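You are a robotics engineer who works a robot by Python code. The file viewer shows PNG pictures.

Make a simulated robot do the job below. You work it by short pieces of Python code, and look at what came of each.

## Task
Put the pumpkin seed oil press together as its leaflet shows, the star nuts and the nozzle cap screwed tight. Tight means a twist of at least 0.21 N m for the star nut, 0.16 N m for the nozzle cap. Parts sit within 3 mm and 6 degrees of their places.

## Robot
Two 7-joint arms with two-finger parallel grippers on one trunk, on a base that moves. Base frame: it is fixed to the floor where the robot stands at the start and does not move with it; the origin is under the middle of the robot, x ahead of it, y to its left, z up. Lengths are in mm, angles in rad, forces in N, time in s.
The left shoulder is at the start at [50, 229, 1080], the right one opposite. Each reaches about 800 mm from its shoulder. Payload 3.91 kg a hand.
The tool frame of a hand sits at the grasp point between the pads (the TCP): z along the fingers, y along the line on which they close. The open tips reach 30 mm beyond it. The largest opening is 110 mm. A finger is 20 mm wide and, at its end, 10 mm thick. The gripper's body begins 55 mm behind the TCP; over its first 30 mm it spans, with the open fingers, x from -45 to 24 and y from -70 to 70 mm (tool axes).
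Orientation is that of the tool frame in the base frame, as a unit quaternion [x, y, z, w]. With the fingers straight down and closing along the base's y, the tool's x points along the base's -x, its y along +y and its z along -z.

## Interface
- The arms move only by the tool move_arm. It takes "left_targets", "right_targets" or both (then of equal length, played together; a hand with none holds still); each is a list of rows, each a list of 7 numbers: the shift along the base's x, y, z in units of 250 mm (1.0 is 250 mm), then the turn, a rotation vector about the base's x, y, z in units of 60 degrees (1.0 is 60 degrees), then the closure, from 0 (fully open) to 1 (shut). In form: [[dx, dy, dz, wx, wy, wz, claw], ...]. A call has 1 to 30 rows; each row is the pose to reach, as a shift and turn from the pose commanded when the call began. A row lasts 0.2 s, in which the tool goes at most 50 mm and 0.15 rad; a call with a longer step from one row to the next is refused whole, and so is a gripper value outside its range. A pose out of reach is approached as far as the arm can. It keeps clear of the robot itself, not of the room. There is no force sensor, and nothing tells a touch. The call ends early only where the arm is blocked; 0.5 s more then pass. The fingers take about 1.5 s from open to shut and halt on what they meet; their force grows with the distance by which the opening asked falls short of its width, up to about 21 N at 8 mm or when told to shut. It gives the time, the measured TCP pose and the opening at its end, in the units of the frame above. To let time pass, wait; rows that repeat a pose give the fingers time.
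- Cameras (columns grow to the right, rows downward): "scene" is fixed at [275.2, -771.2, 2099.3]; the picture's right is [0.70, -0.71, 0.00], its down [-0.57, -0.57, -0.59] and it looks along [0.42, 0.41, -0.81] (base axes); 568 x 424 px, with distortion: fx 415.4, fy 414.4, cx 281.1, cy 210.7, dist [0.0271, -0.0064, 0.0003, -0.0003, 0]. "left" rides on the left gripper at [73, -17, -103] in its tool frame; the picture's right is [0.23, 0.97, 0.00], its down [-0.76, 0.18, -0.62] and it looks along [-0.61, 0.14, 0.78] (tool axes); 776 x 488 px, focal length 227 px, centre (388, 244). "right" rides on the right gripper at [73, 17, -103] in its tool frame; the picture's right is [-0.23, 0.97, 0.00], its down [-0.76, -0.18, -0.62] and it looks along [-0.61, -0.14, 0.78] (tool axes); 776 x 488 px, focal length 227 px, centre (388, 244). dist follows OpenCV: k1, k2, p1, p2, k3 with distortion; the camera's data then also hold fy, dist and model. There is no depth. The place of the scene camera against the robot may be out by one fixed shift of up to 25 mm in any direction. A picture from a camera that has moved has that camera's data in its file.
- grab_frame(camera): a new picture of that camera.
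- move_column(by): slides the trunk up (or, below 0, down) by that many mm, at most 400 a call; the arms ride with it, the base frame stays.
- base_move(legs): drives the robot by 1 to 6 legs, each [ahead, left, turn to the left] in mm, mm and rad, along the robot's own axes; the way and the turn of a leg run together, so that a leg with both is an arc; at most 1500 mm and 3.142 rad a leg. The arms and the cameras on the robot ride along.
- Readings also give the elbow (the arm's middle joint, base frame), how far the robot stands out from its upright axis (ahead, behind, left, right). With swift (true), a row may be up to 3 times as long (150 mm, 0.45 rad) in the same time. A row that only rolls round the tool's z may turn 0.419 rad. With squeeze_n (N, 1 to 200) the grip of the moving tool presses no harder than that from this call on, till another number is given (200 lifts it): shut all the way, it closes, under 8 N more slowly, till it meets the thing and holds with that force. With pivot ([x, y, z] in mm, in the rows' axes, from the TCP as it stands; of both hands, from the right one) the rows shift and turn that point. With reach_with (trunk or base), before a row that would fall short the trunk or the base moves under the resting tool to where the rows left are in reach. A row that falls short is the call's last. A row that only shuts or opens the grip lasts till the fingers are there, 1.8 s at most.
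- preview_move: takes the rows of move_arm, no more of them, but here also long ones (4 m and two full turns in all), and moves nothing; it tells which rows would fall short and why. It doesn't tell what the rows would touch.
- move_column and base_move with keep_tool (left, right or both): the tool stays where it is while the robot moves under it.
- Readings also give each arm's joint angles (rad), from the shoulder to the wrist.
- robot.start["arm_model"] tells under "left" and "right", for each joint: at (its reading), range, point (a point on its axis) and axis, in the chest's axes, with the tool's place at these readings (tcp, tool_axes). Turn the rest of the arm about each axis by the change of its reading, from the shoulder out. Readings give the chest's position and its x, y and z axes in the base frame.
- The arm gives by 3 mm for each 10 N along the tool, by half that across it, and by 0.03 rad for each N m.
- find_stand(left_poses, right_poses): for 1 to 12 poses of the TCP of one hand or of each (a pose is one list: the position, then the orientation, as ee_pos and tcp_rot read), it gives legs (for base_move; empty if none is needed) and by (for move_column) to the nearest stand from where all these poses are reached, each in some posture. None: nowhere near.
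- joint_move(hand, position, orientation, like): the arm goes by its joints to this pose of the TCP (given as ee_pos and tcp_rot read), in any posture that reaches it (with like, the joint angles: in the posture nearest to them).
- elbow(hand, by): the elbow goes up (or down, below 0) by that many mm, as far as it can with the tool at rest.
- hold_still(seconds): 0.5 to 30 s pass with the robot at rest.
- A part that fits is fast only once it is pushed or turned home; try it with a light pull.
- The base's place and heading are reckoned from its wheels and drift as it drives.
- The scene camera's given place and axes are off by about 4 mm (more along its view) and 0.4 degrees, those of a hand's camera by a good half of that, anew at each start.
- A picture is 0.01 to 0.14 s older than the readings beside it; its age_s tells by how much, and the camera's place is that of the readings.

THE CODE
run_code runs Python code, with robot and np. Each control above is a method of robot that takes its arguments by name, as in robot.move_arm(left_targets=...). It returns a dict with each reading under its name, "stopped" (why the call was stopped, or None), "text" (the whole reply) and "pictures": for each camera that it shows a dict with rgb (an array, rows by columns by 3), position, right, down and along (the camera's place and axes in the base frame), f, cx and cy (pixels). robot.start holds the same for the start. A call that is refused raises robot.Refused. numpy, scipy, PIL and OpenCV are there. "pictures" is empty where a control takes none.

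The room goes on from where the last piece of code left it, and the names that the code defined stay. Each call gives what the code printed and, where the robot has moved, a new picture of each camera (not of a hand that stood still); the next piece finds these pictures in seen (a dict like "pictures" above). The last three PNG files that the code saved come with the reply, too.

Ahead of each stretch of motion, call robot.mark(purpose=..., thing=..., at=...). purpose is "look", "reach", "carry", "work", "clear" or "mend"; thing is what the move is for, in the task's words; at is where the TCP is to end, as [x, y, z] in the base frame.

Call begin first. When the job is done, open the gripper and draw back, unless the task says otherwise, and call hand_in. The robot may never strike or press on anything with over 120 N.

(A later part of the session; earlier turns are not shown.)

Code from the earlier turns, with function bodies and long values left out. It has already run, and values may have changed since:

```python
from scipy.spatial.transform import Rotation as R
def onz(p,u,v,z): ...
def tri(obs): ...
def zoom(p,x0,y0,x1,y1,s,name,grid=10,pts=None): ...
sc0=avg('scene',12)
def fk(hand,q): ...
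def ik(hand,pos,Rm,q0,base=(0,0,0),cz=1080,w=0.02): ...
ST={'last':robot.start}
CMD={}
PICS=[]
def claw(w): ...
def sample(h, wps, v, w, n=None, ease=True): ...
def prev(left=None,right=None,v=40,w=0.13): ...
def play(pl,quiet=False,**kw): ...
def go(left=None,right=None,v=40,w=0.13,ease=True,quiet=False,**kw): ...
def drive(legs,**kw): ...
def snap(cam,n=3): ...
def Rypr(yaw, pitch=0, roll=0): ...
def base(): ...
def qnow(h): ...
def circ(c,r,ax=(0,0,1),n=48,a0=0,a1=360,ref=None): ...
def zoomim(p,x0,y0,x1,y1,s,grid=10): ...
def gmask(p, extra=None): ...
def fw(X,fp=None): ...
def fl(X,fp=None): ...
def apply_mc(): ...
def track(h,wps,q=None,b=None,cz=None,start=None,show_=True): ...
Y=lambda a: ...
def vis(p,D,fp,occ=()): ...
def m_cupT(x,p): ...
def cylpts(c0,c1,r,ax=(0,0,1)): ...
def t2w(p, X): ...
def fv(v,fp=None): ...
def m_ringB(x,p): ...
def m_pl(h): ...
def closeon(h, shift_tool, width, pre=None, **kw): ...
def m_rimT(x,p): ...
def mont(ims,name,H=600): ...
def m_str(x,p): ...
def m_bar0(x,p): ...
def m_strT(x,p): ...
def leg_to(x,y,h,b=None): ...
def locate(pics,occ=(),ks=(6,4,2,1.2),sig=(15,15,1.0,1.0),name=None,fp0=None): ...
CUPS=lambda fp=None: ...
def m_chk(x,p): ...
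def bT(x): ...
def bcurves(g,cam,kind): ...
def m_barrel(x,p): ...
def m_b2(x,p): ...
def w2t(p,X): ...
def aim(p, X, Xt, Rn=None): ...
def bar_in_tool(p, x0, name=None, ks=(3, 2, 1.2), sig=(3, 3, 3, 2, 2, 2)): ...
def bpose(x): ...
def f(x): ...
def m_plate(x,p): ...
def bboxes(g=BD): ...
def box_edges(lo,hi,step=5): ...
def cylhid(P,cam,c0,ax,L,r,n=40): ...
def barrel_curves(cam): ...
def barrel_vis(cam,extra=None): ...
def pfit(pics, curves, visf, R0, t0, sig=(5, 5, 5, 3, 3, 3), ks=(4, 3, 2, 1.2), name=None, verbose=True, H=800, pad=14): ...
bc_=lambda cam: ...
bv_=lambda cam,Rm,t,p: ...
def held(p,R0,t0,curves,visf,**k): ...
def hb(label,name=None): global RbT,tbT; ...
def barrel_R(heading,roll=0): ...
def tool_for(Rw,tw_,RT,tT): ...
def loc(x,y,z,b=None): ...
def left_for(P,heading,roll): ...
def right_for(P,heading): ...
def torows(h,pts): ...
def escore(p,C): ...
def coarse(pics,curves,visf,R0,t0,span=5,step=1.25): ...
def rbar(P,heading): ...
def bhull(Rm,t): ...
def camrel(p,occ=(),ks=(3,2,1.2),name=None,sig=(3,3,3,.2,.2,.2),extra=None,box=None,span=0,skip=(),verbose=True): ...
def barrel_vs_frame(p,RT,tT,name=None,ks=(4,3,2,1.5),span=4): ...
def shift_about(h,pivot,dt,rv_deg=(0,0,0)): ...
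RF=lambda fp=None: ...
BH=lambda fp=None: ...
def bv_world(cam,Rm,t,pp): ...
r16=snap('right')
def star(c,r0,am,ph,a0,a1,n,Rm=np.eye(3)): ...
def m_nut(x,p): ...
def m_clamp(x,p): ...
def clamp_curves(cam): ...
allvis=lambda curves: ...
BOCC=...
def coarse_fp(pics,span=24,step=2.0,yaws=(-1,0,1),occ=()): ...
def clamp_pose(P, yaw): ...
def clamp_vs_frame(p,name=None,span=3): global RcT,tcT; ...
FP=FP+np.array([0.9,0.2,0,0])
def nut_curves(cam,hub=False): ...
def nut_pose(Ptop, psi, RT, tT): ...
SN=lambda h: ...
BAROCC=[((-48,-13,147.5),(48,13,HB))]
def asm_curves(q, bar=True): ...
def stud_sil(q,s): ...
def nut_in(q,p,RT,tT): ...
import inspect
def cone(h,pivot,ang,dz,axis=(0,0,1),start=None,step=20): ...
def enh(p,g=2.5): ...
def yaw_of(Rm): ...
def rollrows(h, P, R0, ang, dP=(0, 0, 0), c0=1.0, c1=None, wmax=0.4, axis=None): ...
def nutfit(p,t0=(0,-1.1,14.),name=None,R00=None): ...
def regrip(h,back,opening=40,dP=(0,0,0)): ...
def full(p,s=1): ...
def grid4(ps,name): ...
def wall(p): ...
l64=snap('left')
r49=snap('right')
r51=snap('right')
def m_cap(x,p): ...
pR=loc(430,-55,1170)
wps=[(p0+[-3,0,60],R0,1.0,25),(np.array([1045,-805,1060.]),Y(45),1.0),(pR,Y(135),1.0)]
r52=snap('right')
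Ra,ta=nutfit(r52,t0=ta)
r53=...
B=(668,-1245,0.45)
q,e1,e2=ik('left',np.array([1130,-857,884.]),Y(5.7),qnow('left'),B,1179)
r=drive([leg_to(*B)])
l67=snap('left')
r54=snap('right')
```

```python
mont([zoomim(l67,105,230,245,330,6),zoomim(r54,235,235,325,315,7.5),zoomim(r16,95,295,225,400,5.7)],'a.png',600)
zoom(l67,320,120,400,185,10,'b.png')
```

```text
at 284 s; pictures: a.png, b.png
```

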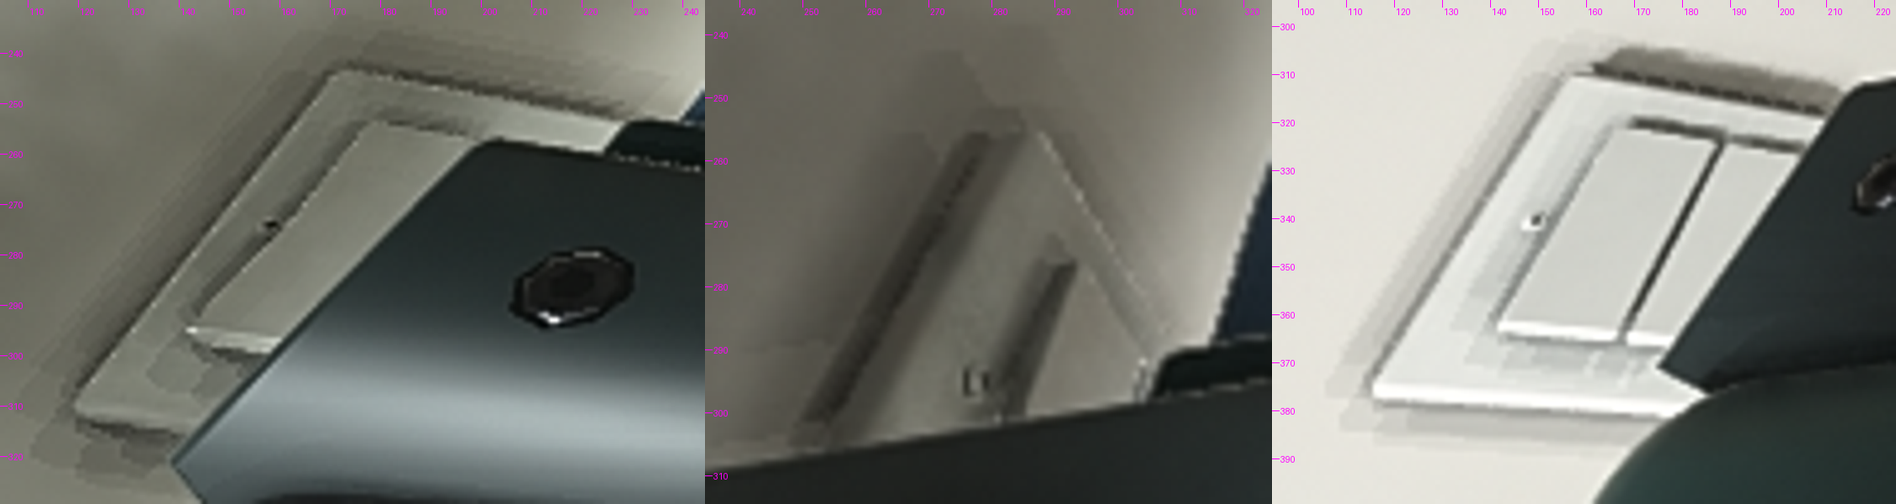

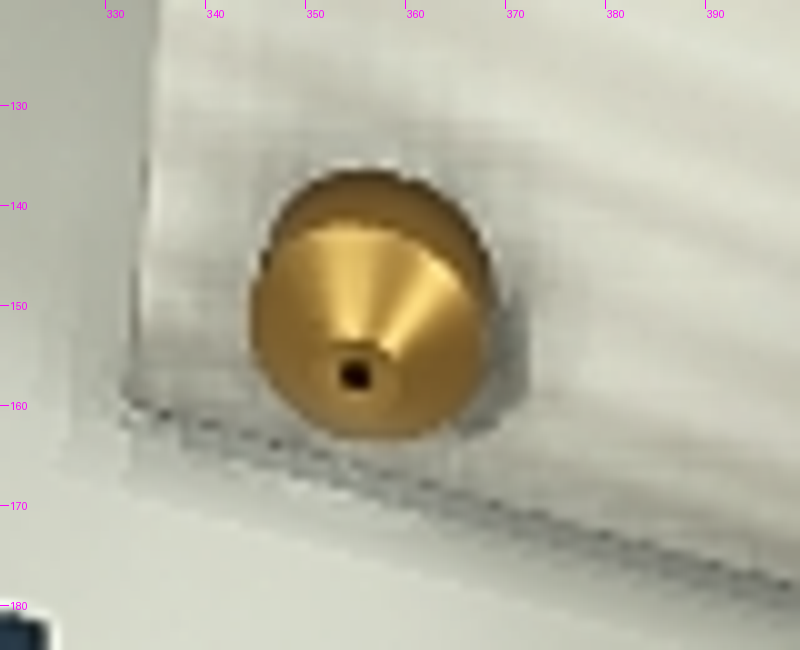

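```python
print('screw',tri([(l67,158.3,274.3),(r54,277.5,295.2)]))
print('bottom right corner',tri([(l67,170,244),(r54,286,255)]))
print('top corner',tri([(l67,119.5,309),(r49,145,386)]), 'screw', tri([(l67,158.3,274.3),(r49,180.5,346.5)]))
c=onz(l67,355.1,156.9,883.5); print('cap',c)
print('table corner',onz(l67,332.5,159.5,850),onz(l67,400,178,850))
```

```text
screw (array([ 1181.4, -1029. ,  1147.1]), [1.3, 1.3])
bottom right corner (array([ 1184. , -1040.6,  1106.8]), [1.1, 1.1])
top corner (array([ 1185.8, -1040.9,  1186.2]), [0.2, 0.2]) screw (array([ 1183.1, -1030.6,  1145.2]), [0.0, 0.0])
cap [1127.2 -858.4  883.5]
table corner [1173.5 -898.5  850. ] [1158.8 -756.   850. ]
at 284 s; pictures: none, as the robot has not moved
```

```python
mont([zoomim(enh(r54,1.2),335,20,410,190,5.5),zoomim(enh(r53,1.2),205,0,360,130,7)],'a.png',900)
zoom(enh(r51,1.5),440,180,776,290,5,'b.png',grid=20)
```

```text
at 284 s; pictures: a.png, b.png
```

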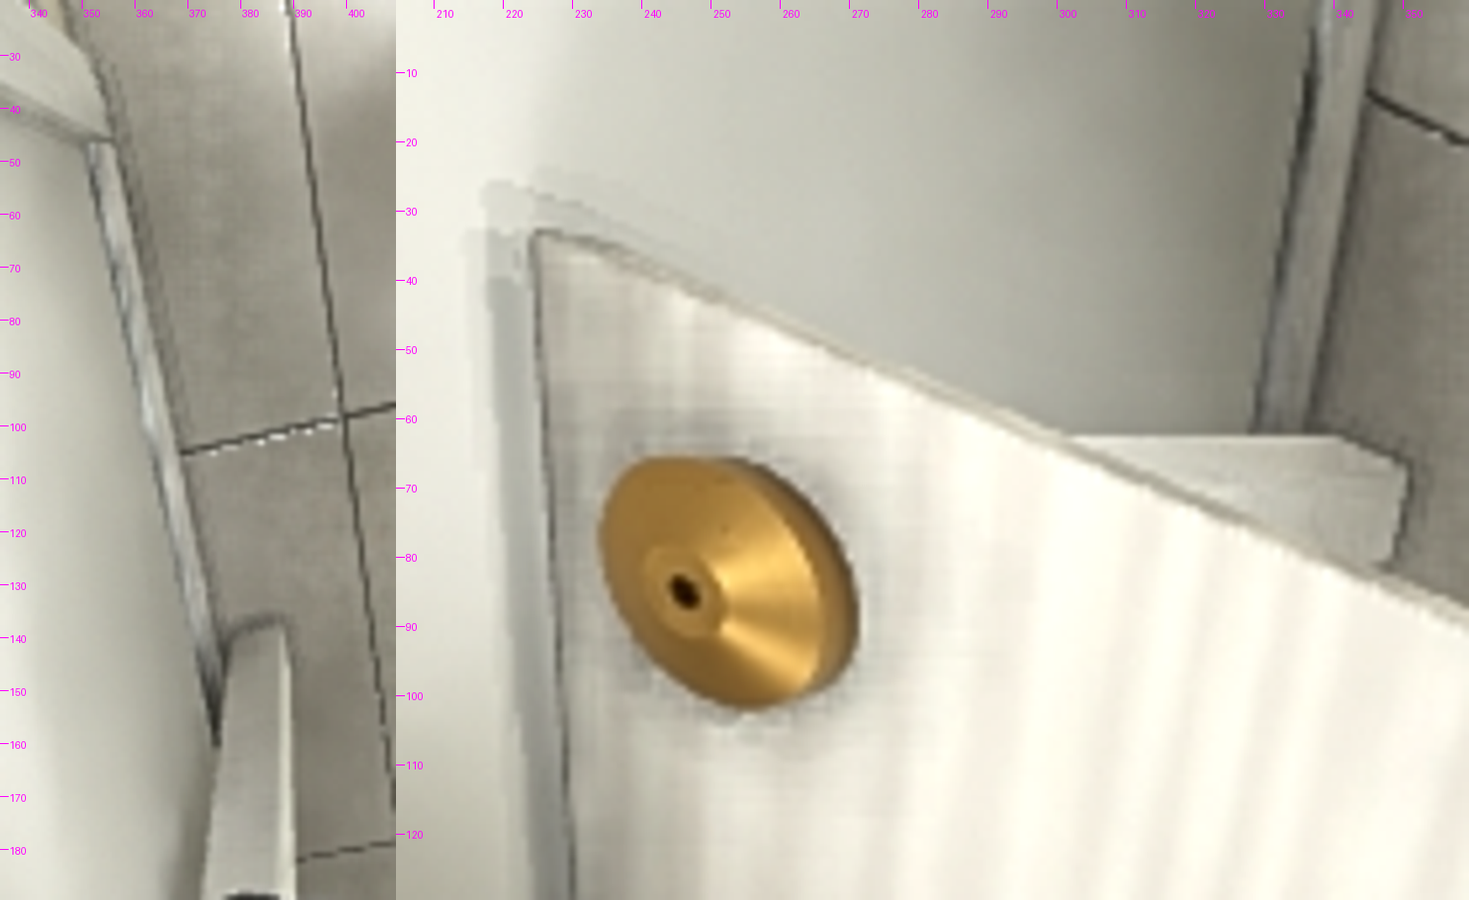

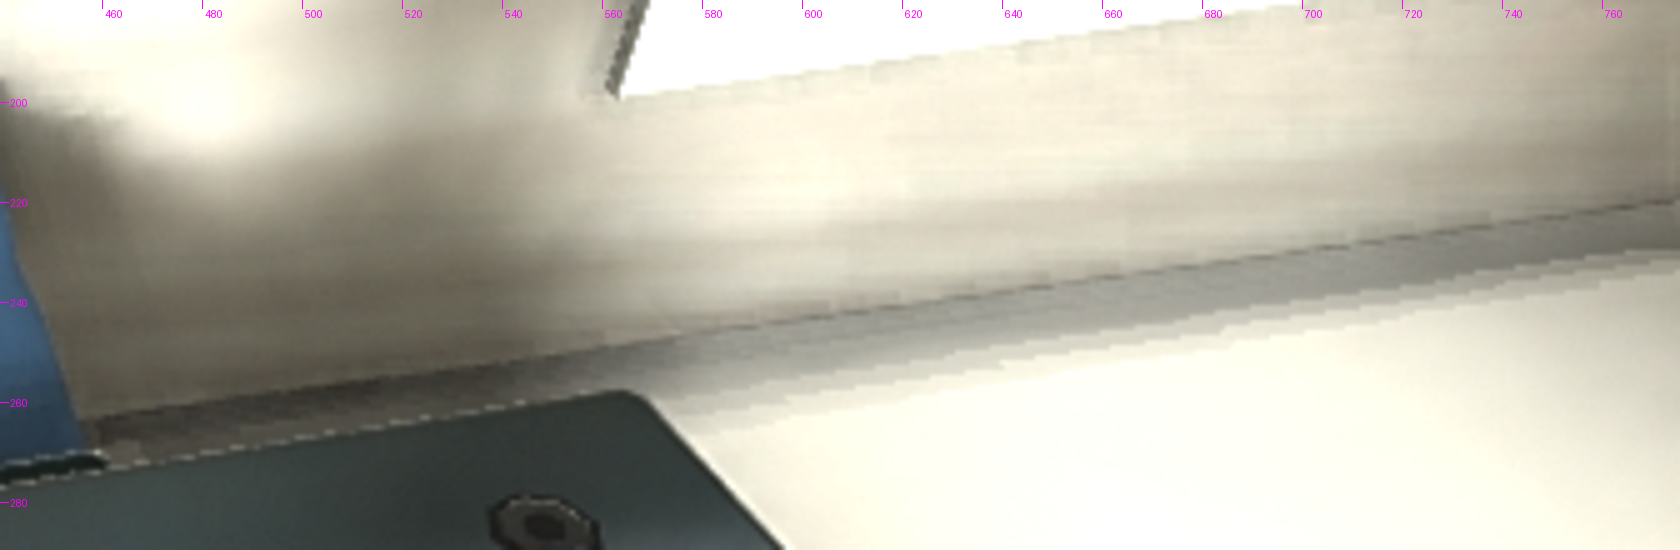

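```python
f=lambda X:(np.round(X,1),round(X[0]+0.1*X[1],1))
print('floor line',f(onz(r54,368.3,105,0)),f(onz(r54,357,50,0)),f(onz(r53,344.6,13,0)),f(onz(r53,336.5,60,0)))
for z in (60,80,100): print('skirting top back',z,f(onz(r54,364,105,z)),f(onz(r54,351.3,50,z)),f(onz(r53,336.5,10,z)),f(onz(r53,328.7,60,z)))
print('table edge',f(onz(r53,225,35,850)),f(onz(r53,230,125,850)),f(onz(r51,600,243,851)),f(onz(r51,770,220,851)),f(onz(l67,400,178,850)))
# which pictures show a wrist?
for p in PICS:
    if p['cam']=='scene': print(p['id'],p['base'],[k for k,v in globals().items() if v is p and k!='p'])
sc=snap('scene'); apply_mc()
zoom(sc,440,230,568,350,8,'a.png')
```

```text
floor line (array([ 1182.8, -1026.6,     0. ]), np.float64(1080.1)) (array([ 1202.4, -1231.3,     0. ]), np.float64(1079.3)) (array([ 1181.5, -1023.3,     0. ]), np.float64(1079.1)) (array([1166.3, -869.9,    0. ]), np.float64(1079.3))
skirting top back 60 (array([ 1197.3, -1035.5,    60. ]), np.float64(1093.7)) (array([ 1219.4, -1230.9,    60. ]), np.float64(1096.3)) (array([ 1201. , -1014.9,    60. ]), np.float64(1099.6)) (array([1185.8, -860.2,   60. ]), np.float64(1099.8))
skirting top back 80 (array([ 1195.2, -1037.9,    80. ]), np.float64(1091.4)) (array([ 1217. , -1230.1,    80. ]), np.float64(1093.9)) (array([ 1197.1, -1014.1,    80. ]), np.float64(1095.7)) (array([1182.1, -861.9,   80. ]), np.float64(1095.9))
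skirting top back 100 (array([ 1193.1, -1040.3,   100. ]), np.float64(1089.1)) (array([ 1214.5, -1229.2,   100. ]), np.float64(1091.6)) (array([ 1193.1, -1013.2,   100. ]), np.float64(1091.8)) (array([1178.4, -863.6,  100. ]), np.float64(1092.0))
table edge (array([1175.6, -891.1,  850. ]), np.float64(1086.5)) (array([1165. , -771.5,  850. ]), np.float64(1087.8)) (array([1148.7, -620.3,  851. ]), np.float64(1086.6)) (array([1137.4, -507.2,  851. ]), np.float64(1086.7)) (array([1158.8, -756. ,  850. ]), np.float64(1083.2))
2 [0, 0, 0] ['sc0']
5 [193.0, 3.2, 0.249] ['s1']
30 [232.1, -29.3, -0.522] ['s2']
at 284 s; pictures: a.png
```

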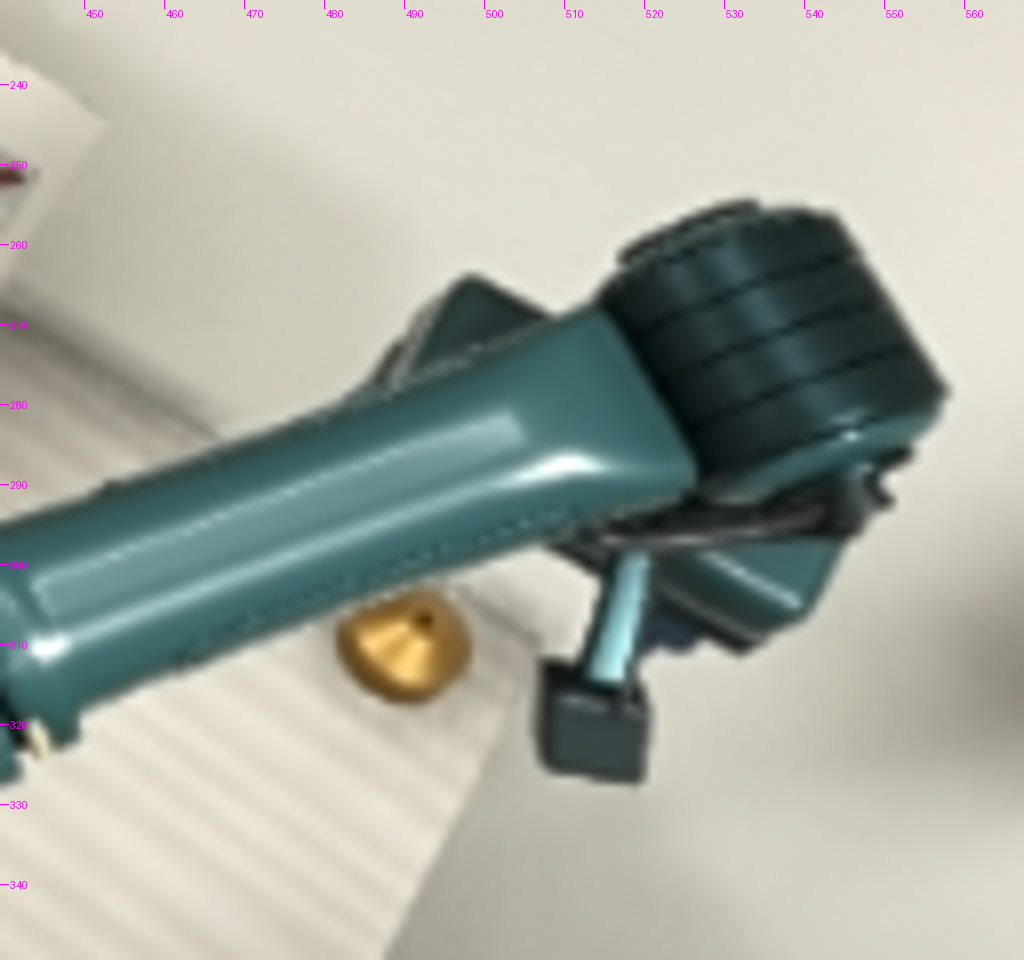

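```python
def wall(p): return (1088-0.1*p[1]-p[0])/np.hypot(1,0.1)
C=np.array([1127.2,-858.4,851.])
Rc=Rypr(5.7,10,0)
G=C+[0,0,12]-Rc[:,2]*21.5
hov=G-Rc[:,2]*40+[-2,0,0]
wps=[(G-Rc[:,2]*150+[-12,0,0],Rc,claw(72)),(hov,Rc,claw(70),25)]
track('left',wps+[(G,Rc)])
for X in ([-45,70,-55],[-45,-70,-55],[-55,0,-135],[-55,0,-230],[-10,40,30]): print(X,wall(G+Rc@X),(G+Rc@X)[2])
r=prev(left=wps)
if 'short' not in r['text']:
    robot.mark(purpose='reach',thing='nozzle cap',at=[float(x) for x in G])
    r=go(left=wps,v=36)
    l68=snap('left'); apply_mc()
```

```text
left [1085.6 -861.4 1031.9] [1.55, 0.62, -1.43, 1.54, -1.68, 1.55, -2.58] err 0.0 elbow [ 778.  -748.6 1180.5]
left [1114.6 -859.5  923.6] [1.39, 0.53, -1.51, 1.37, -1.8, 1.35, -2.64] err 0.0 elbow [ 797.6 -766.9 1132.9]
left [1123.5 -858.8  884.2] [1.33, 0.49, -1.54, 1.28, -1.83, 1.28, -2.67] err 0.0 elbow [ 805.5 -777.4 1115.1]
[-45, 70, -55] 15.363329828894742 946.1519611004458
[-45, -70, -55] 15.389213746595377 946.1519611004458
[-55, 0, -135] 19.420048401864364 1026.6730631180917
[-55, 0, -230] 35.91662499827549 1120.2297996542516
[-10, 40, 30] 35.07705229958856 856.3656158760655
12 rows: every row is in reach
t 287.2 stopped None base [667.8, -1239.7, 0.451] chest z 1182.2
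  left [1114.3 -860.6  922.9] err [-0.3 -1.1 -0.7] 0.3deg w 70.0 elbow [797.0, -767.4, 1130.1] q [1.377, 0.539, -1.491, 1.377, -1.808, 1.367, -2.644]
  right [ 1078.1 -1104.7  1170.9] err [-0.1 -0.1  0. ] 0.0deg w 27.7 elbow [1103.1, -1396.7, 1290.0] q [1.948, 0.389, -1.482, 1.602, 1.932, -1.784, 0.003]
at 287 s; pictures: scene, left
```

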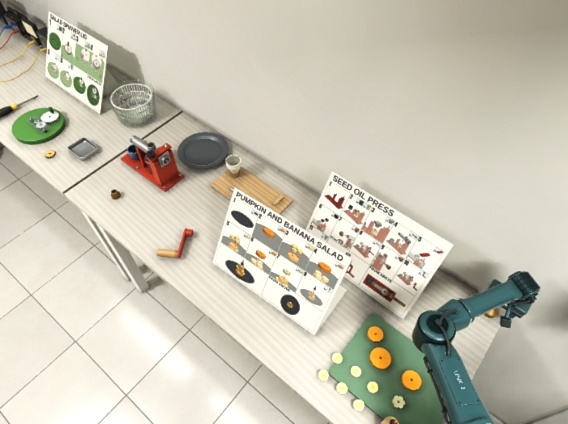

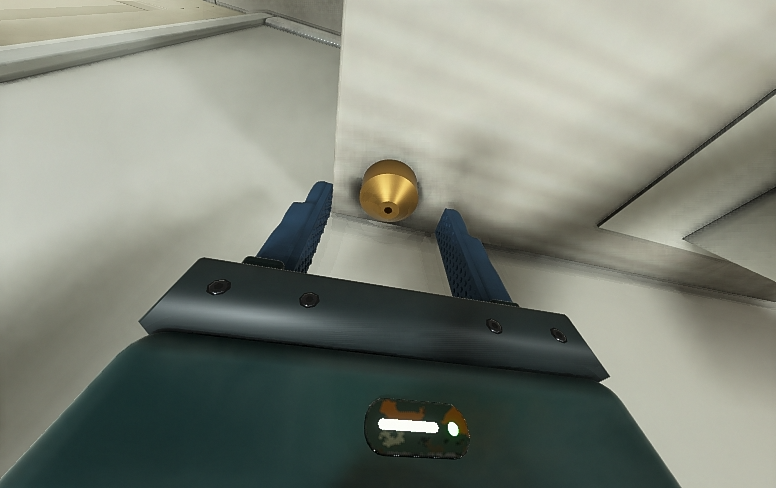

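```python
CAPR,CAPH,CAPT=22.0,20.0,32.5
def cap_curves(cam):
    a=np.degrees(np.arctan2(cam[1],cam[0])); a=round(a/6)*6
    d=np.hypot(cam[0],cam[1]); be=np.degrees(np.arccos(min(0.99,CAPR/d))); be=round(be/3)*3
    out=[circ([0,0,0],CAPR,n=24,a0=a-be+8,a1=a+be-8),circ([0,0,CAPH],CAPR,n=20,a0=a-be+15,a1=a+be-15),circ([0,0,CAPT],2.8,n=12),circ([0,0,CAPT],8,n=8,a0=a-55,a1=a+55),
         circ([0,0,CAPH],CAPR,n=10,a0=a+be+6,a1=a+be+45),circ([0,0,CAPH],CAPR,n=10,a0=a-be-45,a1=a-be-6)]
    return out
Rk,tk=pfit([l68],cap_curves,allvis(cap_curves),np.eye(3),np.array([1127.2,-858.4,851.]),sig=(4,4,3,.3,.3,.01),name='a.png',H=700)
print(tk, w2t(l68,tk+[0,0,12]))
f=lambda X:(np.round(X,1),round(X[0]+0.1*X[1],1))
print(f(onz(l68,500,249,tk[2])),f(onz(l68,770,301,tk[2])),f(tk))
```

```text
pfit d [-0.41, 1.11, 0.38, 0.04, -0.18, -0.0] sd [0.23, 0.11, 0.38, 0.23, 0.23, 0.01] med 0.10 n 84
[1126.8 -857.3  851.4] [-3.4  2.8 59.7]
(array([1159.8, -723.7,  851.4]), np.float64(1087.4)) (array([1119.2, -348.8,  851.4]), np.float64(1084.3)) (array([1126.8, -857.3,  851.4]), np.float64(1041.1))
at 287 s; pictures: a.png
```

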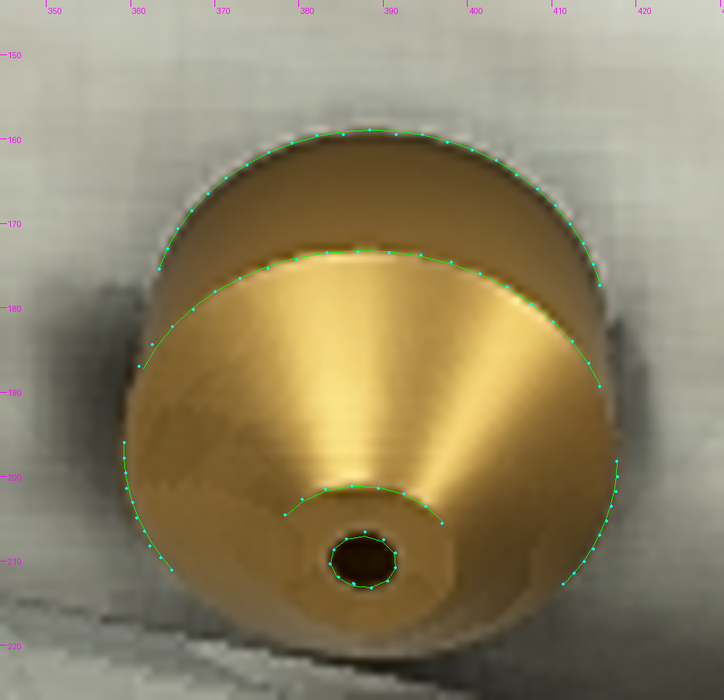

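```python
p0,R0,_=CMD['left']
tgt=p0+R0@np.array([-3.2,2.0,38.2])
pts=sample('left',[(tgt,R0,claw(58))],15,0.13)
pts.append((tgt,R0,claw(56))); pts.append((tgt,R0,1.0))
r=play({'left':pts})
l69=snap('left'); apply_mc()
RkT0=R0.T; 
def capfit(p,R0_,t0_,name=None,sig=(3,3,3,3,3,.01)):
    def cur(cam): return cap_curves(cam)
    def vf(cam,Rm,t,q):
        out=[]
        for c in cap_curves(cam):
            X=c@Rm.T+t; out.append(np.abs(X[:,1]-0.75)<17.5 if True else None)
        return out
    Rm,t=held(p,R0_,t0_,cur,vf,sig=sig,ks=(3,2,1.2),name=name,H=700)
    print('cap rim centre in tool',t,'axis',Rm[:,2],'tilt %.1f'%np.degrees(np.arccos(-Rm[2,2])))
    return Rm,t
RkT,tkT=capfit(l69,RkT0,np.array([0,0.75,21.5])-RkT0[:,2]*12,'a.png')
```

```text
t 289.7 stopped None base [667.8, -1239.7, 0.451] chest z 1182.1
  left [1123.  -857.7  884.9] err [-1.1 -1.2 -1.6] 0.1deg w 43.5 elbow [804.5, -779.3, 1113.2] q [1.323, 0.496, -1.513, 1.286, -1.84, 1.297, -2.677]
  right [ 1078.1 -1104.6  1170.9] err [-0.1  0.   0. ] 0.0deg w 27.7 elbow [1103.1, -1396.7, 1290.0] q [1.948, 0.389, -1.482, 1.602, 1.932, -1.784, 0.003]
pfit d [0.31, 0.15, -1.14, 0.14, -0.17, 0.0] sd [0.24, 0.21, 0.42, 0.44, 0.36, 0.01] med 0.13 n 53
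cap rim centre in tool [ 2.   0.9 34.5] axis [-0.2 -0.  -1. ] tilt 9.8
at 290 s; pictures: scene, left, a.png
```

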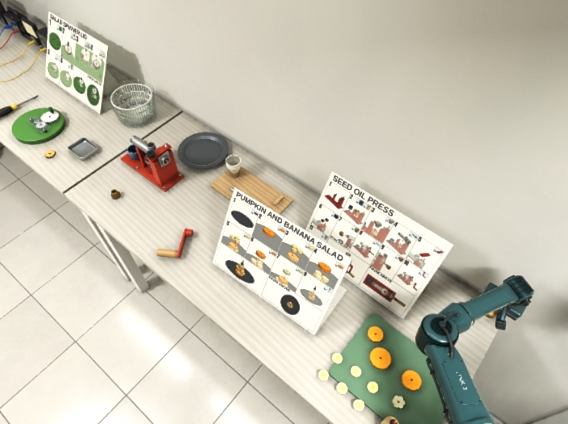

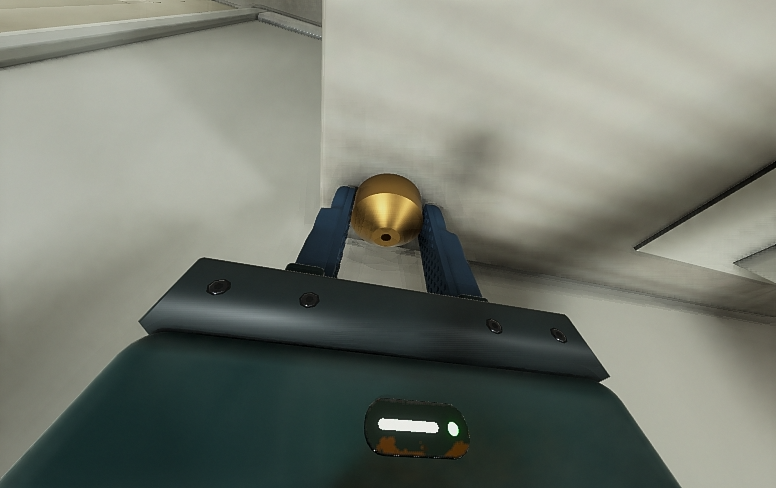

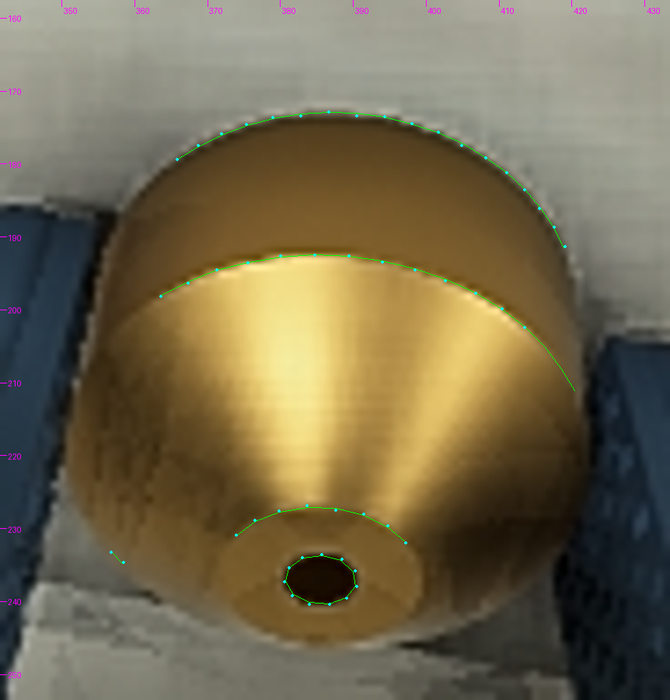

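```python
p0,R0,_=CMD['left']
pL=loc(455,235,1170)
wps=[(p0-R0[:,2]*50+[-4,0,0],R0,1.0,20),(p0-R0[:,2]*150+[-25,0,0],R0,1.0,34),(pL,R0,1.0,34)]
track('left',wps)
robot.mark(purpose='carry',thing='nozzle cap',at=[float(x) for x in pL])
r=go(left=wps)
l70=snap('left'); apply_mc(); RkT,tkT=capfit(l70,RkT,tkT)
if not r['stopped'] and r['left_width']>42:
    robot.mark(purpose='carry',thing='star nut',at=[765.,310.,1046.])
    V=(245,-1205,0.3)
    r=drive([leg_to(*V),leg_to(190,240,0.13,b=list(V))])
    l71=snap('left'); r55=snap('right'); apply_mc()
```

```text
left [1111.5 -857.4  935.7] [1.39, 0.55, -1.48, 1.4, -1.8, 1.39, -2.64] err 0.0 elbow [ 794.2 -763.9 1135.4]
left [1073.2 -859.1 1034.2] [1.54, 0.66, -1.41, 1.6, -1.69, 1.57, -2.57] err 0.0 elbow [ 768.  -742.6 1178. ]
left [ 974.9 -829.9 1170. ] [1.77, 0.89, -1.25, 1.79, -1.44, 1.85, -2.56] err 0.0 elbow [ 696.5 -716.3 1228.8]
t 292.7 stopped None base [667.8, -1239.7, 0.451] chest z 1181.5
  left [ 974.7 -831.2 1168.3] err [-0.2 -1.3 -1.7] 0.1deg w 43.5 elbow [694.4, -717.0, 1229.5] q [1.77, 0.901, -1.257, 1.794, -1.431, 1.852, -2.56]
  right [ 1078.2 -1104.6  1170.9] err [0. 0. 0.] 0.0deg w 27.7 elbow [1102.2, -1395.1, 1293.9] q [1.944, 0.389, -1.484, 1.604, 1.93, -1.78, 0.005]
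pfit d [0.01, -0.15, 0.27, -0.2, -0.35, 0.0] sd [0.24, 0.2, 0.4, 0.44, 0.35, 0.01] med 0.12 n 53
cap rim centre in tool [ 1.9  0.7 34.2] axis [-0.2  0.  -1. ] tilt 9.5
t 307.4 stopped None base [228.2, 212.6, 0.111] chest z 1182.4
  left [ 652.   502.4 1169.2] err [0. 0. 0.] 0.0deg w 43.5 elbow [425.3, 698.6, 1227.3] q [1.768, 0.901, -1.257, 1.796, -1.433, 1.852, -2.559]
  right [ 660.9  210.7 1170.1] err [0. 0. 0.] 0.0deg w 27.7 elbow [589.7, -75.6, 1290.6] q [1.946, 0.389, -1.484, 1.604, 1.93, -1.78, 0.005]
at 307 s; pictures: scene, right, left
```

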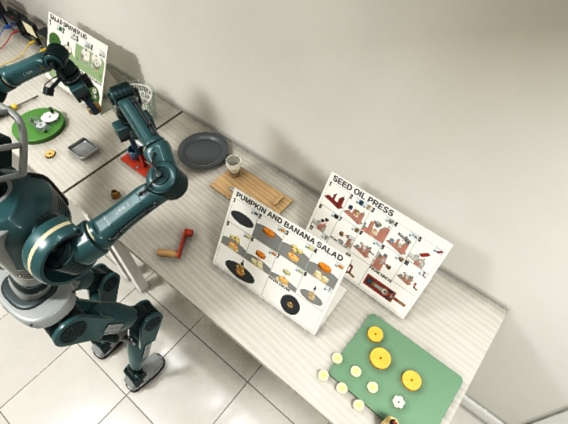

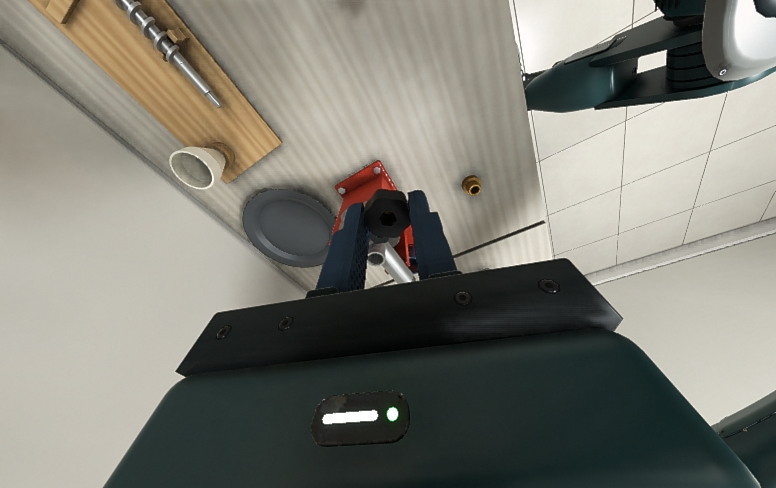

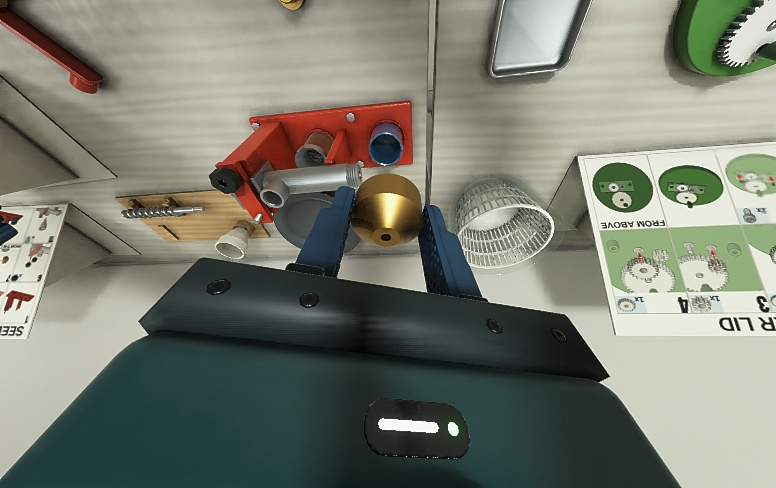

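```python
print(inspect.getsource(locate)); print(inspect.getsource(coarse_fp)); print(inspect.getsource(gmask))
print(type(BOCC),type(BAROCC))
print('bolts',onz(l71,255.5,124.5,865),onz(l71,351,117,865),fw([-36,-30,11]),fw([-36,130,11]))
print('nut',onz(l71,223,183,1030),fw([-34,0,176]))
```

```text
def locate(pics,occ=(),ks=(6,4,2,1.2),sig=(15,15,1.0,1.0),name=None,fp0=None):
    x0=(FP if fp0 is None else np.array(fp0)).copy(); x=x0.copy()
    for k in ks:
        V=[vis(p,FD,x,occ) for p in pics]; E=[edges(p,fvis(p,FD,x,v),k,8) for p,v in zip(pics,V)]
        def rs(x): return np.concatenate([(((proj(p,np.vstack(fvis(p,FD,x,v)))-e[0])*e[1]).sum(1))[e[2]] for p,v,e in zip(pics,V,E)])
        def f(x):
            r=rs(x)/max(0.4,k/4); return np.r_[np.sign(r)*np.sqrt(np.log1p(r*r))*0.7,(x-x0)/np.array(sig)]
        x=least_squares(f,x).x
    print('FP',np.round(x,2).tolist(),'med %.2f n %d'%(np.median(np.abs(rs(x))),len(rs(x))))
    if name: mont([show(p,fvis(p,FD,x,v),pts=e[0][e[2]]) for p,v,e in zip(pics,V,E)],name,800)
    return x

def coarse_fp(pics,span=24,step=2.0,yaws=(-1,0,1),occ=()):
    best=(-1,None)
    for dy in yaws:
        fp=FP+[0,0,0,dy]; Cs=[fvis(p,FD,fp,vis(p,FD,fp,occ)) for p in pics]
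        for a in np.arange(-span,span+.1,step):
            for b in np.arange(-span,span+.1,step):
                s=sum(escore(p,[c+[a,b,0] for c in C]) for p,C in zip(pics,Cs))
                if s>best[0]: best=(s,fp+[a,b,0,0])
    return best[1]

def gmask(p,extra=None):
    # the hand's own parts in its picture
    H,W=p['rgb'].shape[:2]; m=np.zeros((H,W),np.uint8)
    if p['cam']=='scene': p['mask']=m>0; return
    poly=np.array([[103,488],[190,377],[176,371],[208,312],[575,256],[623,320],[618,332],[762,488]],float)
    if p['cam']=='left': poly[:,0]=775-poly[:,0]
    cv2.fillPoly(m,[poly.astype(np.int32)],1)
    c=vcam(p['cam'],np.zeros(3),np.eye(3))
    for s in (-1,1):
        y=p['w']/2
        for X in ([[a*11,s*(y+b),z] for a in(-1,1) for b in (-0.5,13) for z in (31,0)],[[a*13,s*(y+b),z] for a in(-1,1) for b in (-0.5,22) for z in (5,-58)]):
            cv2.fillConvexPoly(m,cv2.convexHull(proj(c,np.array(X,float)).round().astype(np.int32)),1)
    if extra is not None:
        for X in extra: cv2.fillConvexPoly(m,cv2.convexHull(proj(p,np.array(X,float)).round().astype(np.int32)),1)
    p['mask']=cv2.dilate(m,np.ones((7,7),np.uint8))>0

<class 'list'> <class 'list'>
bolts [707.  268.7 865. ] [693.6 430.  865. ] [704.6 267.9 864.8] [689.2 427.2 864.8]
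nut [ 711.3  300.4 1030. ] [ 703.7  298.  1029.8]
at 307 s; pictures: none, as the robot has not moved
```

```python
def caphull(p):
    return [t2w(p,np.vstack([circ([0,0,0],23,n=16),circ([0,0,20],23,n=16),circ([0,0,33],9,n=8)])@RkT.T+tkT)]
def nuthull(p,Rn_,tn_):
    return [t2w(p,np.vstack([circ([0,0,0],16,n=12),circ([0,0,-13],16,n=12),circ([0,0,-20],9,n=8)])@Rn_.T+tn_)]
Rn2,tn2_=nutfit(r55,t0=ta)
gmask(l71,caphull(l71)); gmask(r55,nuthull(r55,Rn2,tn2_))
OCC=BOCC+BAROCC+CUPS() if isinstance(CUPS(),list) else BOCC+BAROCC
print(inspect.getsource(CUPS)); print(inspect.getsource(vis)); print(BOCC[:2],BAROCC)
```

```text
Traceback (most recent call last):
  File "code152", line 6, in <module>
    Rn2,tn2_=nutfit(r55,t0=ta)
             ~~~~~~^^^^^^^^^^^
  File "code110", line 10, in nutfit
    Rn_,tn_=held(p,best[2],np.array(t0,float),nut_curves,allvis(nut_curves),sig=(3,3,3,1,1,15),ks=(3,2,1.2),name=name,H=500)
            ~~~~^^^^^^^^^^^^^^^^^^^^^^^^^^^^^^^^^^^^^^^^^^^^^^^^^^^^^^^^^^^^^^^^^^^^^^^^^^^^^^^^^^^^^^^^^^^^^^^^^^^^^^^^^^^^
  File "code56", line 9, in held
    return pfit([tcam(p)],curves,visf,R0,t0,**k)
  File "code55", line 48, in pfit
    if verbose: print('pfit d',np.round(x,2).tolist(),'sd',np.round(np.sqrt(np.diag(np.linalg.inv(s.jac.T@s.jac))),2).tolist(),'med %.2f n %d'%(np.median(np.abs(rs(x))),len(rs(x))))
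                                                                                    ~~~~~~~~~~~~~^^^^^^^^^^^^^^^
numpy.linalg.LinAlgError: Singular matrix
at 307 s; pictures: none, as the robot has not moved
```

```python
src=inspect.getsource(pfit).replace('np.linalg.inv','np.linalg.pinv').replace('s=least_squares(f,x); x=s.x','s=least_squares(f,x,diff_step=None,jac=lambda x:numjac(f,x)); x=s.x')
def numjac(f,x,h=1e-3):
    f0=f(x); return np.array([(f(x+h*e)-f0)/h for e in np.eye(len(x))]).T
exec(src)
Rn2,tn2_=held(r55,Ra,ta,nut_curves,allvis(nut_curves),sig=(2,2,2,2,2,10),ks=(2,1.2),name='b.png',H=400); print(tn2_,Rn2[:,2])
gmask(l71,caphull(l71)); gmask(r55,nuthull(r55,Rn2,tn2_))
print(BOCC[:2],BAROCC)
```

```text
pfit d [0.01, -0.23, 0.51, 0.38, -0.02, 0.46] sd [0.29, 0.31, 0.55, 1.8, 1.87, 1.6] med 0.08 n 31
[ 0.9 -1.2 14.9] [ 0.  0. -1.]
[((-20, -18, 107.5), (20, 18, 147.5)), ((-24, 17.7, 103.5), (24, 22.5, 151.5))] [((-48, -13, 147.5), (48, 13, 157.0))]
at 307 s; pictures: b.png
```

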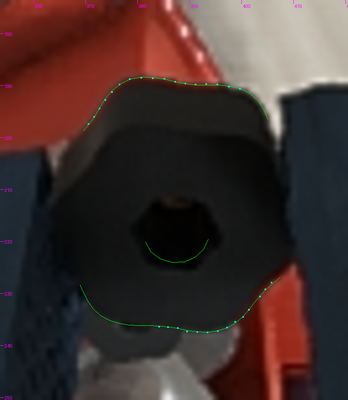

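```python
NUT1=[((-49,-15,157),(-19,15,177))]
OCC=BOCC+BAROCC+NUT1
fp0=FP+[4,2,0,0]
gmask(l71,caphull(l71)+CUPS(fp0))
fp=coarse_fp([l71,r55],span=12,step=1.5,occ=OCC); print(fp)
fp=locate([l71,r55],occ=OCC,ks=(3,2,1.2),name='a.png',fp0=fp)
```

```text
[746.5 301.3 853.8   4.5]
FP [746.52, 301.92, 852.16, 5.93] med 0.16 n 97
at 307 s; pictures: a.png
```

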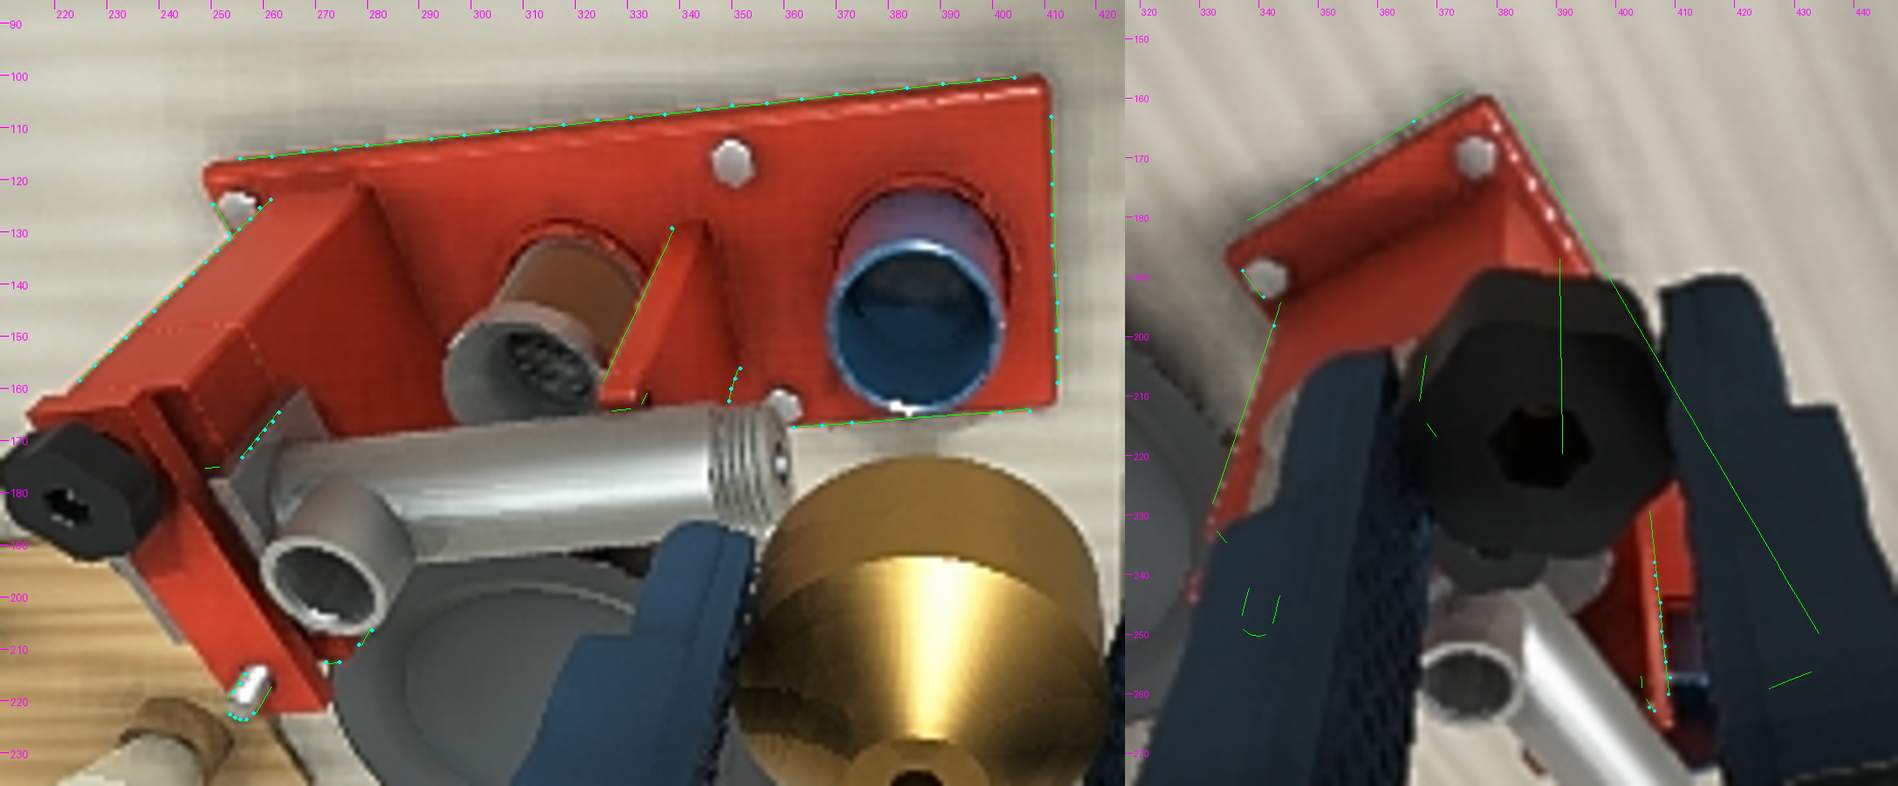

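```python
FP[:]=[746.0,302.5,853.3,5.9]
print('tray',[onz(l71,*uv,875) for uv in [(488,75),(563,70),(590,0)]])
print('basket base',[onz(l71,*uv,850) for uv in [(490,176),(458,200),(528,195)]])
print('basket rim',[(z,[onz(l71,*uv,z) for uv in [(500,203),(455,235),(553,228),(505,270)]]) for z in (950,970)])
print('tri rim left/right',tri([(l71,455,235),(l64,420,243)]),tri([(l71,553,228),(l64,505,240)]))
print('leaflet',onz(l71,578,156,850),onz(l71,613,335,1118))
def cap_tool(u,phi,RT=None,tT=None,da=0,dh=0):
    # tool pose: cap's rim centre on the barrel axis at u, cone outward; camera at angle phi from the top (clockwise seen from the nozzle end: + toward the robot)
    RT=RkT if RT is None else RT; tT=(tkT-[0,0.75,0]) if tT is None else tT
    ph=np.radians(phi); x=fv([-np.sin(ph),0,np.cos(ph)]); z=fv([0,-1,0])
    R0=np.array([x,np.cross(z,x),z]).T
    v=R0@RT[:,2]; Rr=R.align_vectors([fv([0,1,0])],[v])[0].as_matrix(); Rt=Rr@R0
    return fw([0.3+da,u,127.4+dh])-Rt@tT,Rt
wl=[cap_tool(175,-45)]+[cap_tool(175,a) for a in (-90,-135,-90,0,60,120,180)]
track('left',[(fw([0,230,230]),Rypr(-50,50,-20))]+wl)
for a in (-135,-90,0,90,120,135,150,180):
    p,Rm=cap_tool(140,a); print(a,'cam',fl(p+Rm@[73,-17,-103]),'cam outer',fl(p+Rm@[100,-17,-110]),'rail',fl(p+Rm@[24,70,-55]),fl(p+Rm@[24,-70,-55]),fl(p+Rm@[-45,70,-55]))
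```

```text
tray [array([635.5, 624.8, 875. ]), array([629.5, 720.5, 875. ]), array([566.7, 714.8, 875. ])]
basket base [array([802.1, 688.5, 850. ]), array([861.5, 639.6, 850. ]), array([844.4, 780.7, 850. ])]
basket rim [(950, [array([791.1, 675.5, 950. ]), array([868.2, 619.3, 950. ]), array([843.3, 787.8, 950. ]), array([973.9, 752.3, 950. ])]), (970, [array([775.9, 664.4, 970. ]), array([848. , 611.8, 970. ]), array([824.7, 769.3, 970. ]), array([946.8, 736.1, 970. ])])]
tri rim left/right (array([833.1, 605.9, 984.2]), [0.6, 0.6]) (array([860.1, 804.1, 930.5]), [1.3, 1.3])
leaflet [758.4 830.6 850. ] [ 896.7  829.  1118. ]
left [ 722.4  531.3 1083.3] [0.99, 1.09, -0.72, 1.9, -1.57, 1.12, -2.98] err 44.7 elbow [ 358.6  728.6 1110.2]
left [727.5 510.8 983.3] [1.5, 0.35, -1.86, 0.05, -2.84, -1.99, -2.98] err 280.0 elbow [ 538.   565.6 1156.6]
left [728.5 510.9 980.7] [1.31, 0.35, -1.85, 0.05, -2.84, -1.99, -2.98] err 227.1 elbow [ 527.4  564.3 1099.4]
left [727.4 510.8 978. ] [1.27, 0.68, -1.92, 0.71, -2.83, -1.74, -2.87] err 73.7 elbow [ 471.1  650.8 1100.7]
left [728.5 510.9 980.7] [1.31, 0.35, -1.85, 0.05, -2.84, -1.99, -2.98] err 124.2 elbow [ 527.4  564.3 1099.4]
left [724.8 510.5 984.4] [1.71, 0.35, -1.86, 0.05, -2.84, -1.99, -2.98] err 442.6 elbow [ 536.9  565.7 1217.4]
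left [721.6 510.2 982.6] [1.98, -0.09, -2.55, 0.05, -2.84, -1.32, -2.98] err 660.4 elbow [ 543.6  439.4 1290.8]
left [721.6 510.2 978.9] [0.9, 0.27, -2.55, 0.05, -2.84, 1.99, -2.98] err 473.2 elbow [468.5 541.5 980.7]
left [724.8 510.5 977. ] [1.05, 0.41, -2.55, 0.05, -2.84, 1.99, -2.98] err 533.1 elbow [ 480.7  583.8 1023.1]
-135 cam [ 53.7 263.6  49.6] cam outer [ 73.3 266.   30. ] rail [ 75.5 224.5 151. ] [-23.5 224.2  52. ] [ 27.4 235.9 199.1]
-90 cam [ 93.  263.6 110.2] cam outer [120.8 266.  110.2] rail [ 36.8 224.5 197.3] [ 36.8 224.2  57.3] [-31.3 235.9 197.2]
0 cam [ 17.5 263.6 220.1] cam outer [ 17.5 266.  247.9] rail [-69.6 224.5 163.9] [ 70.4 224.2 163.9] [-69.5 235.9  95.8]
90 cam [-92.4 263.6 144.6] cam outer [-120.2  266.   144.6] rail [-36.2 224.5  57.5] [-36.2 224.2 197.5] [ 31.9 235.9  57.6]
120 cam [-88.6 263.6  95.9] cam outer [-112.7  266.    82.1] rail [  3.6 224.5  48.6] [-66.4 224.2 169.9] [ 62.6 235.9  82.7]
135 cam [-77.5 263.6  74. ] cam outer [-97.1 266.   54.4] rail [ 23.9 224.5  52.2] [-75.1 224.2 151.2] [ 72.  235.9 100.3]
150 cam [-61.  263.6  55.7] cam outer [-74.9 266.   31.6] rail [ 42.6 224.5  60.9] [-78.7 224.2 130.9] [ 76.6 235.9 119.8]
180 cam [-16.9 263.6  34.7] cam outer [-16.9 266.    6.9] rail [ 70.2 224.5  90.9] [-69.8 224.2  90.9] [ 70.1 235.9 159. ]
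at 307 s; pictures: none, as the robot has not moved
```

```python
b=base(); cz=ST['last']['chest position'][2]
def allik(h,p,Rm,b=None,cz=None,q0=None):
    b=b or base(); cz=cz or ST['last']['chest position'][2]; out=[]
    q0=qnow(h) if q0 is None else q0
    for q5 in (-2.4,-1.2,0,1.2,2.4):
        for q6 in (-1.2,1.2):
            for q7 in (-2,0,2):
                s=np.array(q0,float); s[4:]=[q5,q6,q7]
                q,e1,e2=ik(h,p,Rm,s,b,cz,w=0.002)
                if e1<0.5 and e2<0.01 and not any(np.sign(o[5])==np.sign(q[5]) and abs(o[6]-q[6])<1.5 and abs(o[4]-q[4])<1.5 for o in out): out.append(q)
    return out
def elb(h,q,b=None,cz=None):
    b=b or base(); cz=cz or ST['last']['chest position'][2]
    return R.from_euler('z',b[2]).apply(fk(h,q)[2][3])+[b[0],b[1],cz]
for a in (-135,-90,-45,0,45,90,135):
    p,Rm=cap_tool(160,a)
    print(a,[(np.round(q,2).tolist(),elb('left',q).round()) for q in allik('left',p,Rm)])
```

```text
-135 [([1.27, 0.68, -1.91, 0.76, -2.84, -1.69, -2.88], array([ 471.,  651., 1102.])), ([0.78, 0.49, -0.38, 0.76, -0.86, 1.82, 0.72], array([444., 607., 998.])), ([0.81, 0.54, -0.55, 0.76, 2.43, -1.77, -2.47], array([ 443.,  619., 1009.])), ([1.47, 0.56, -2.55, 0.76, 0.79, 1.8, 0.08], array([ 500.,  628., 1139.]))]
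-90 [([1.38, 0.66, -2.07, 0.76, -2.84, -1.69, 2.61], array([ 481.,  648., 1124.])), ([0.86, 0.54, -0.54, 0.76, -0.84, 1.81, -0.08], array([ 451.,  619., 1018.])), ([0.95, 0.63, -0.88, 0.76, 2.57, -1.74, 2.97], array([ 451.,  638., 1041.])), ([1.52, 0.56, -2.55, 0.76, 0.67, 1.76, -0.67], array([ 502.,  629., 1152.]))]
-45 [([1.52, 0.71, -2.23, 0.92, -2.82, -1.54, 1.8], array([ 474.,  662., 1158.])), ([0.82, 0.6, -0.54, 0.92, -0.9, 1.71, -0.79], array([ 436.,  635., 1018.])), ([0.92, 0.7, -0.84, 0.92, 2.48, -1.62, 2.27], array([ 435.,  655., 1043.]))]
0 [([1.59, 0.81, -2.24, 1.11, -2.84, -1.33, 1.02], array([ 452.,  684., 1174.])), ([0.79, 0.75, -0.69, 1.11, -0.77, 1.47, -1.56], array([ 407.,  667., 1029.])), ([0.67, 0.56, -0.25, 1.11, 2.01, -1.65, 1.71], array([414., 624., 986.]))]
45 [([1.66, 0.84, -2.39, 1.24, -2.65, -1.23, 0.1], array([ 444.,  691., 1188.])), ([0.64, 0.75, -0.5, 1.24, -0.83, 1.36, -2.29], array([ 382.,  665., 1004.])), ([0.62, 0.72, -0.46, 1.24, 2.27, -1.38, 0.87], array([383., 660., 999.]))]
90 [([1.48, 0.91, -2.14, 1.24, -2.7, -1.22, -0.67], array([ 427.,  701., 1153.])), ([0.49, 0.5, -0.08, 1.24, -1.1, 1.51, -2.98], array([381., 608., 951.])), ([1.01, 0.96, -1.35, 1.24, -0.08, 1.16, 2.78], array([ 391.,  706., 1083.])), ([0.63, 0.8, -0.64, 1.24, 2.55, -1.26, -0.07], array([ 373.,  676., 1012.]))]
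135 [([1.3, 0.88, -1.92, 1.11, -2.75, -1.34, -1.41], array([ 430.,  693., 1119.])), ([0.61, 0.69, -0.53, 1.11, -0.6, 1.4, 2.27], array([385., 652., 991.])), ([0.56, 0.62, -0.37, 1.11, 2.4, -1.45, -0.81], array([385., 636., 975.]))]
at 307 s; pictures: none, as the robot has not moved
```

```python
mont([zoomim(l71,440,165,575,285,6),zoomim(l64,405,180,520,280,7.2)],'a.png',720)
zoom(sc0,95,70,170,140,10,'b.png')
```

```text
at 307 s; pictures: a.png, b.png
```

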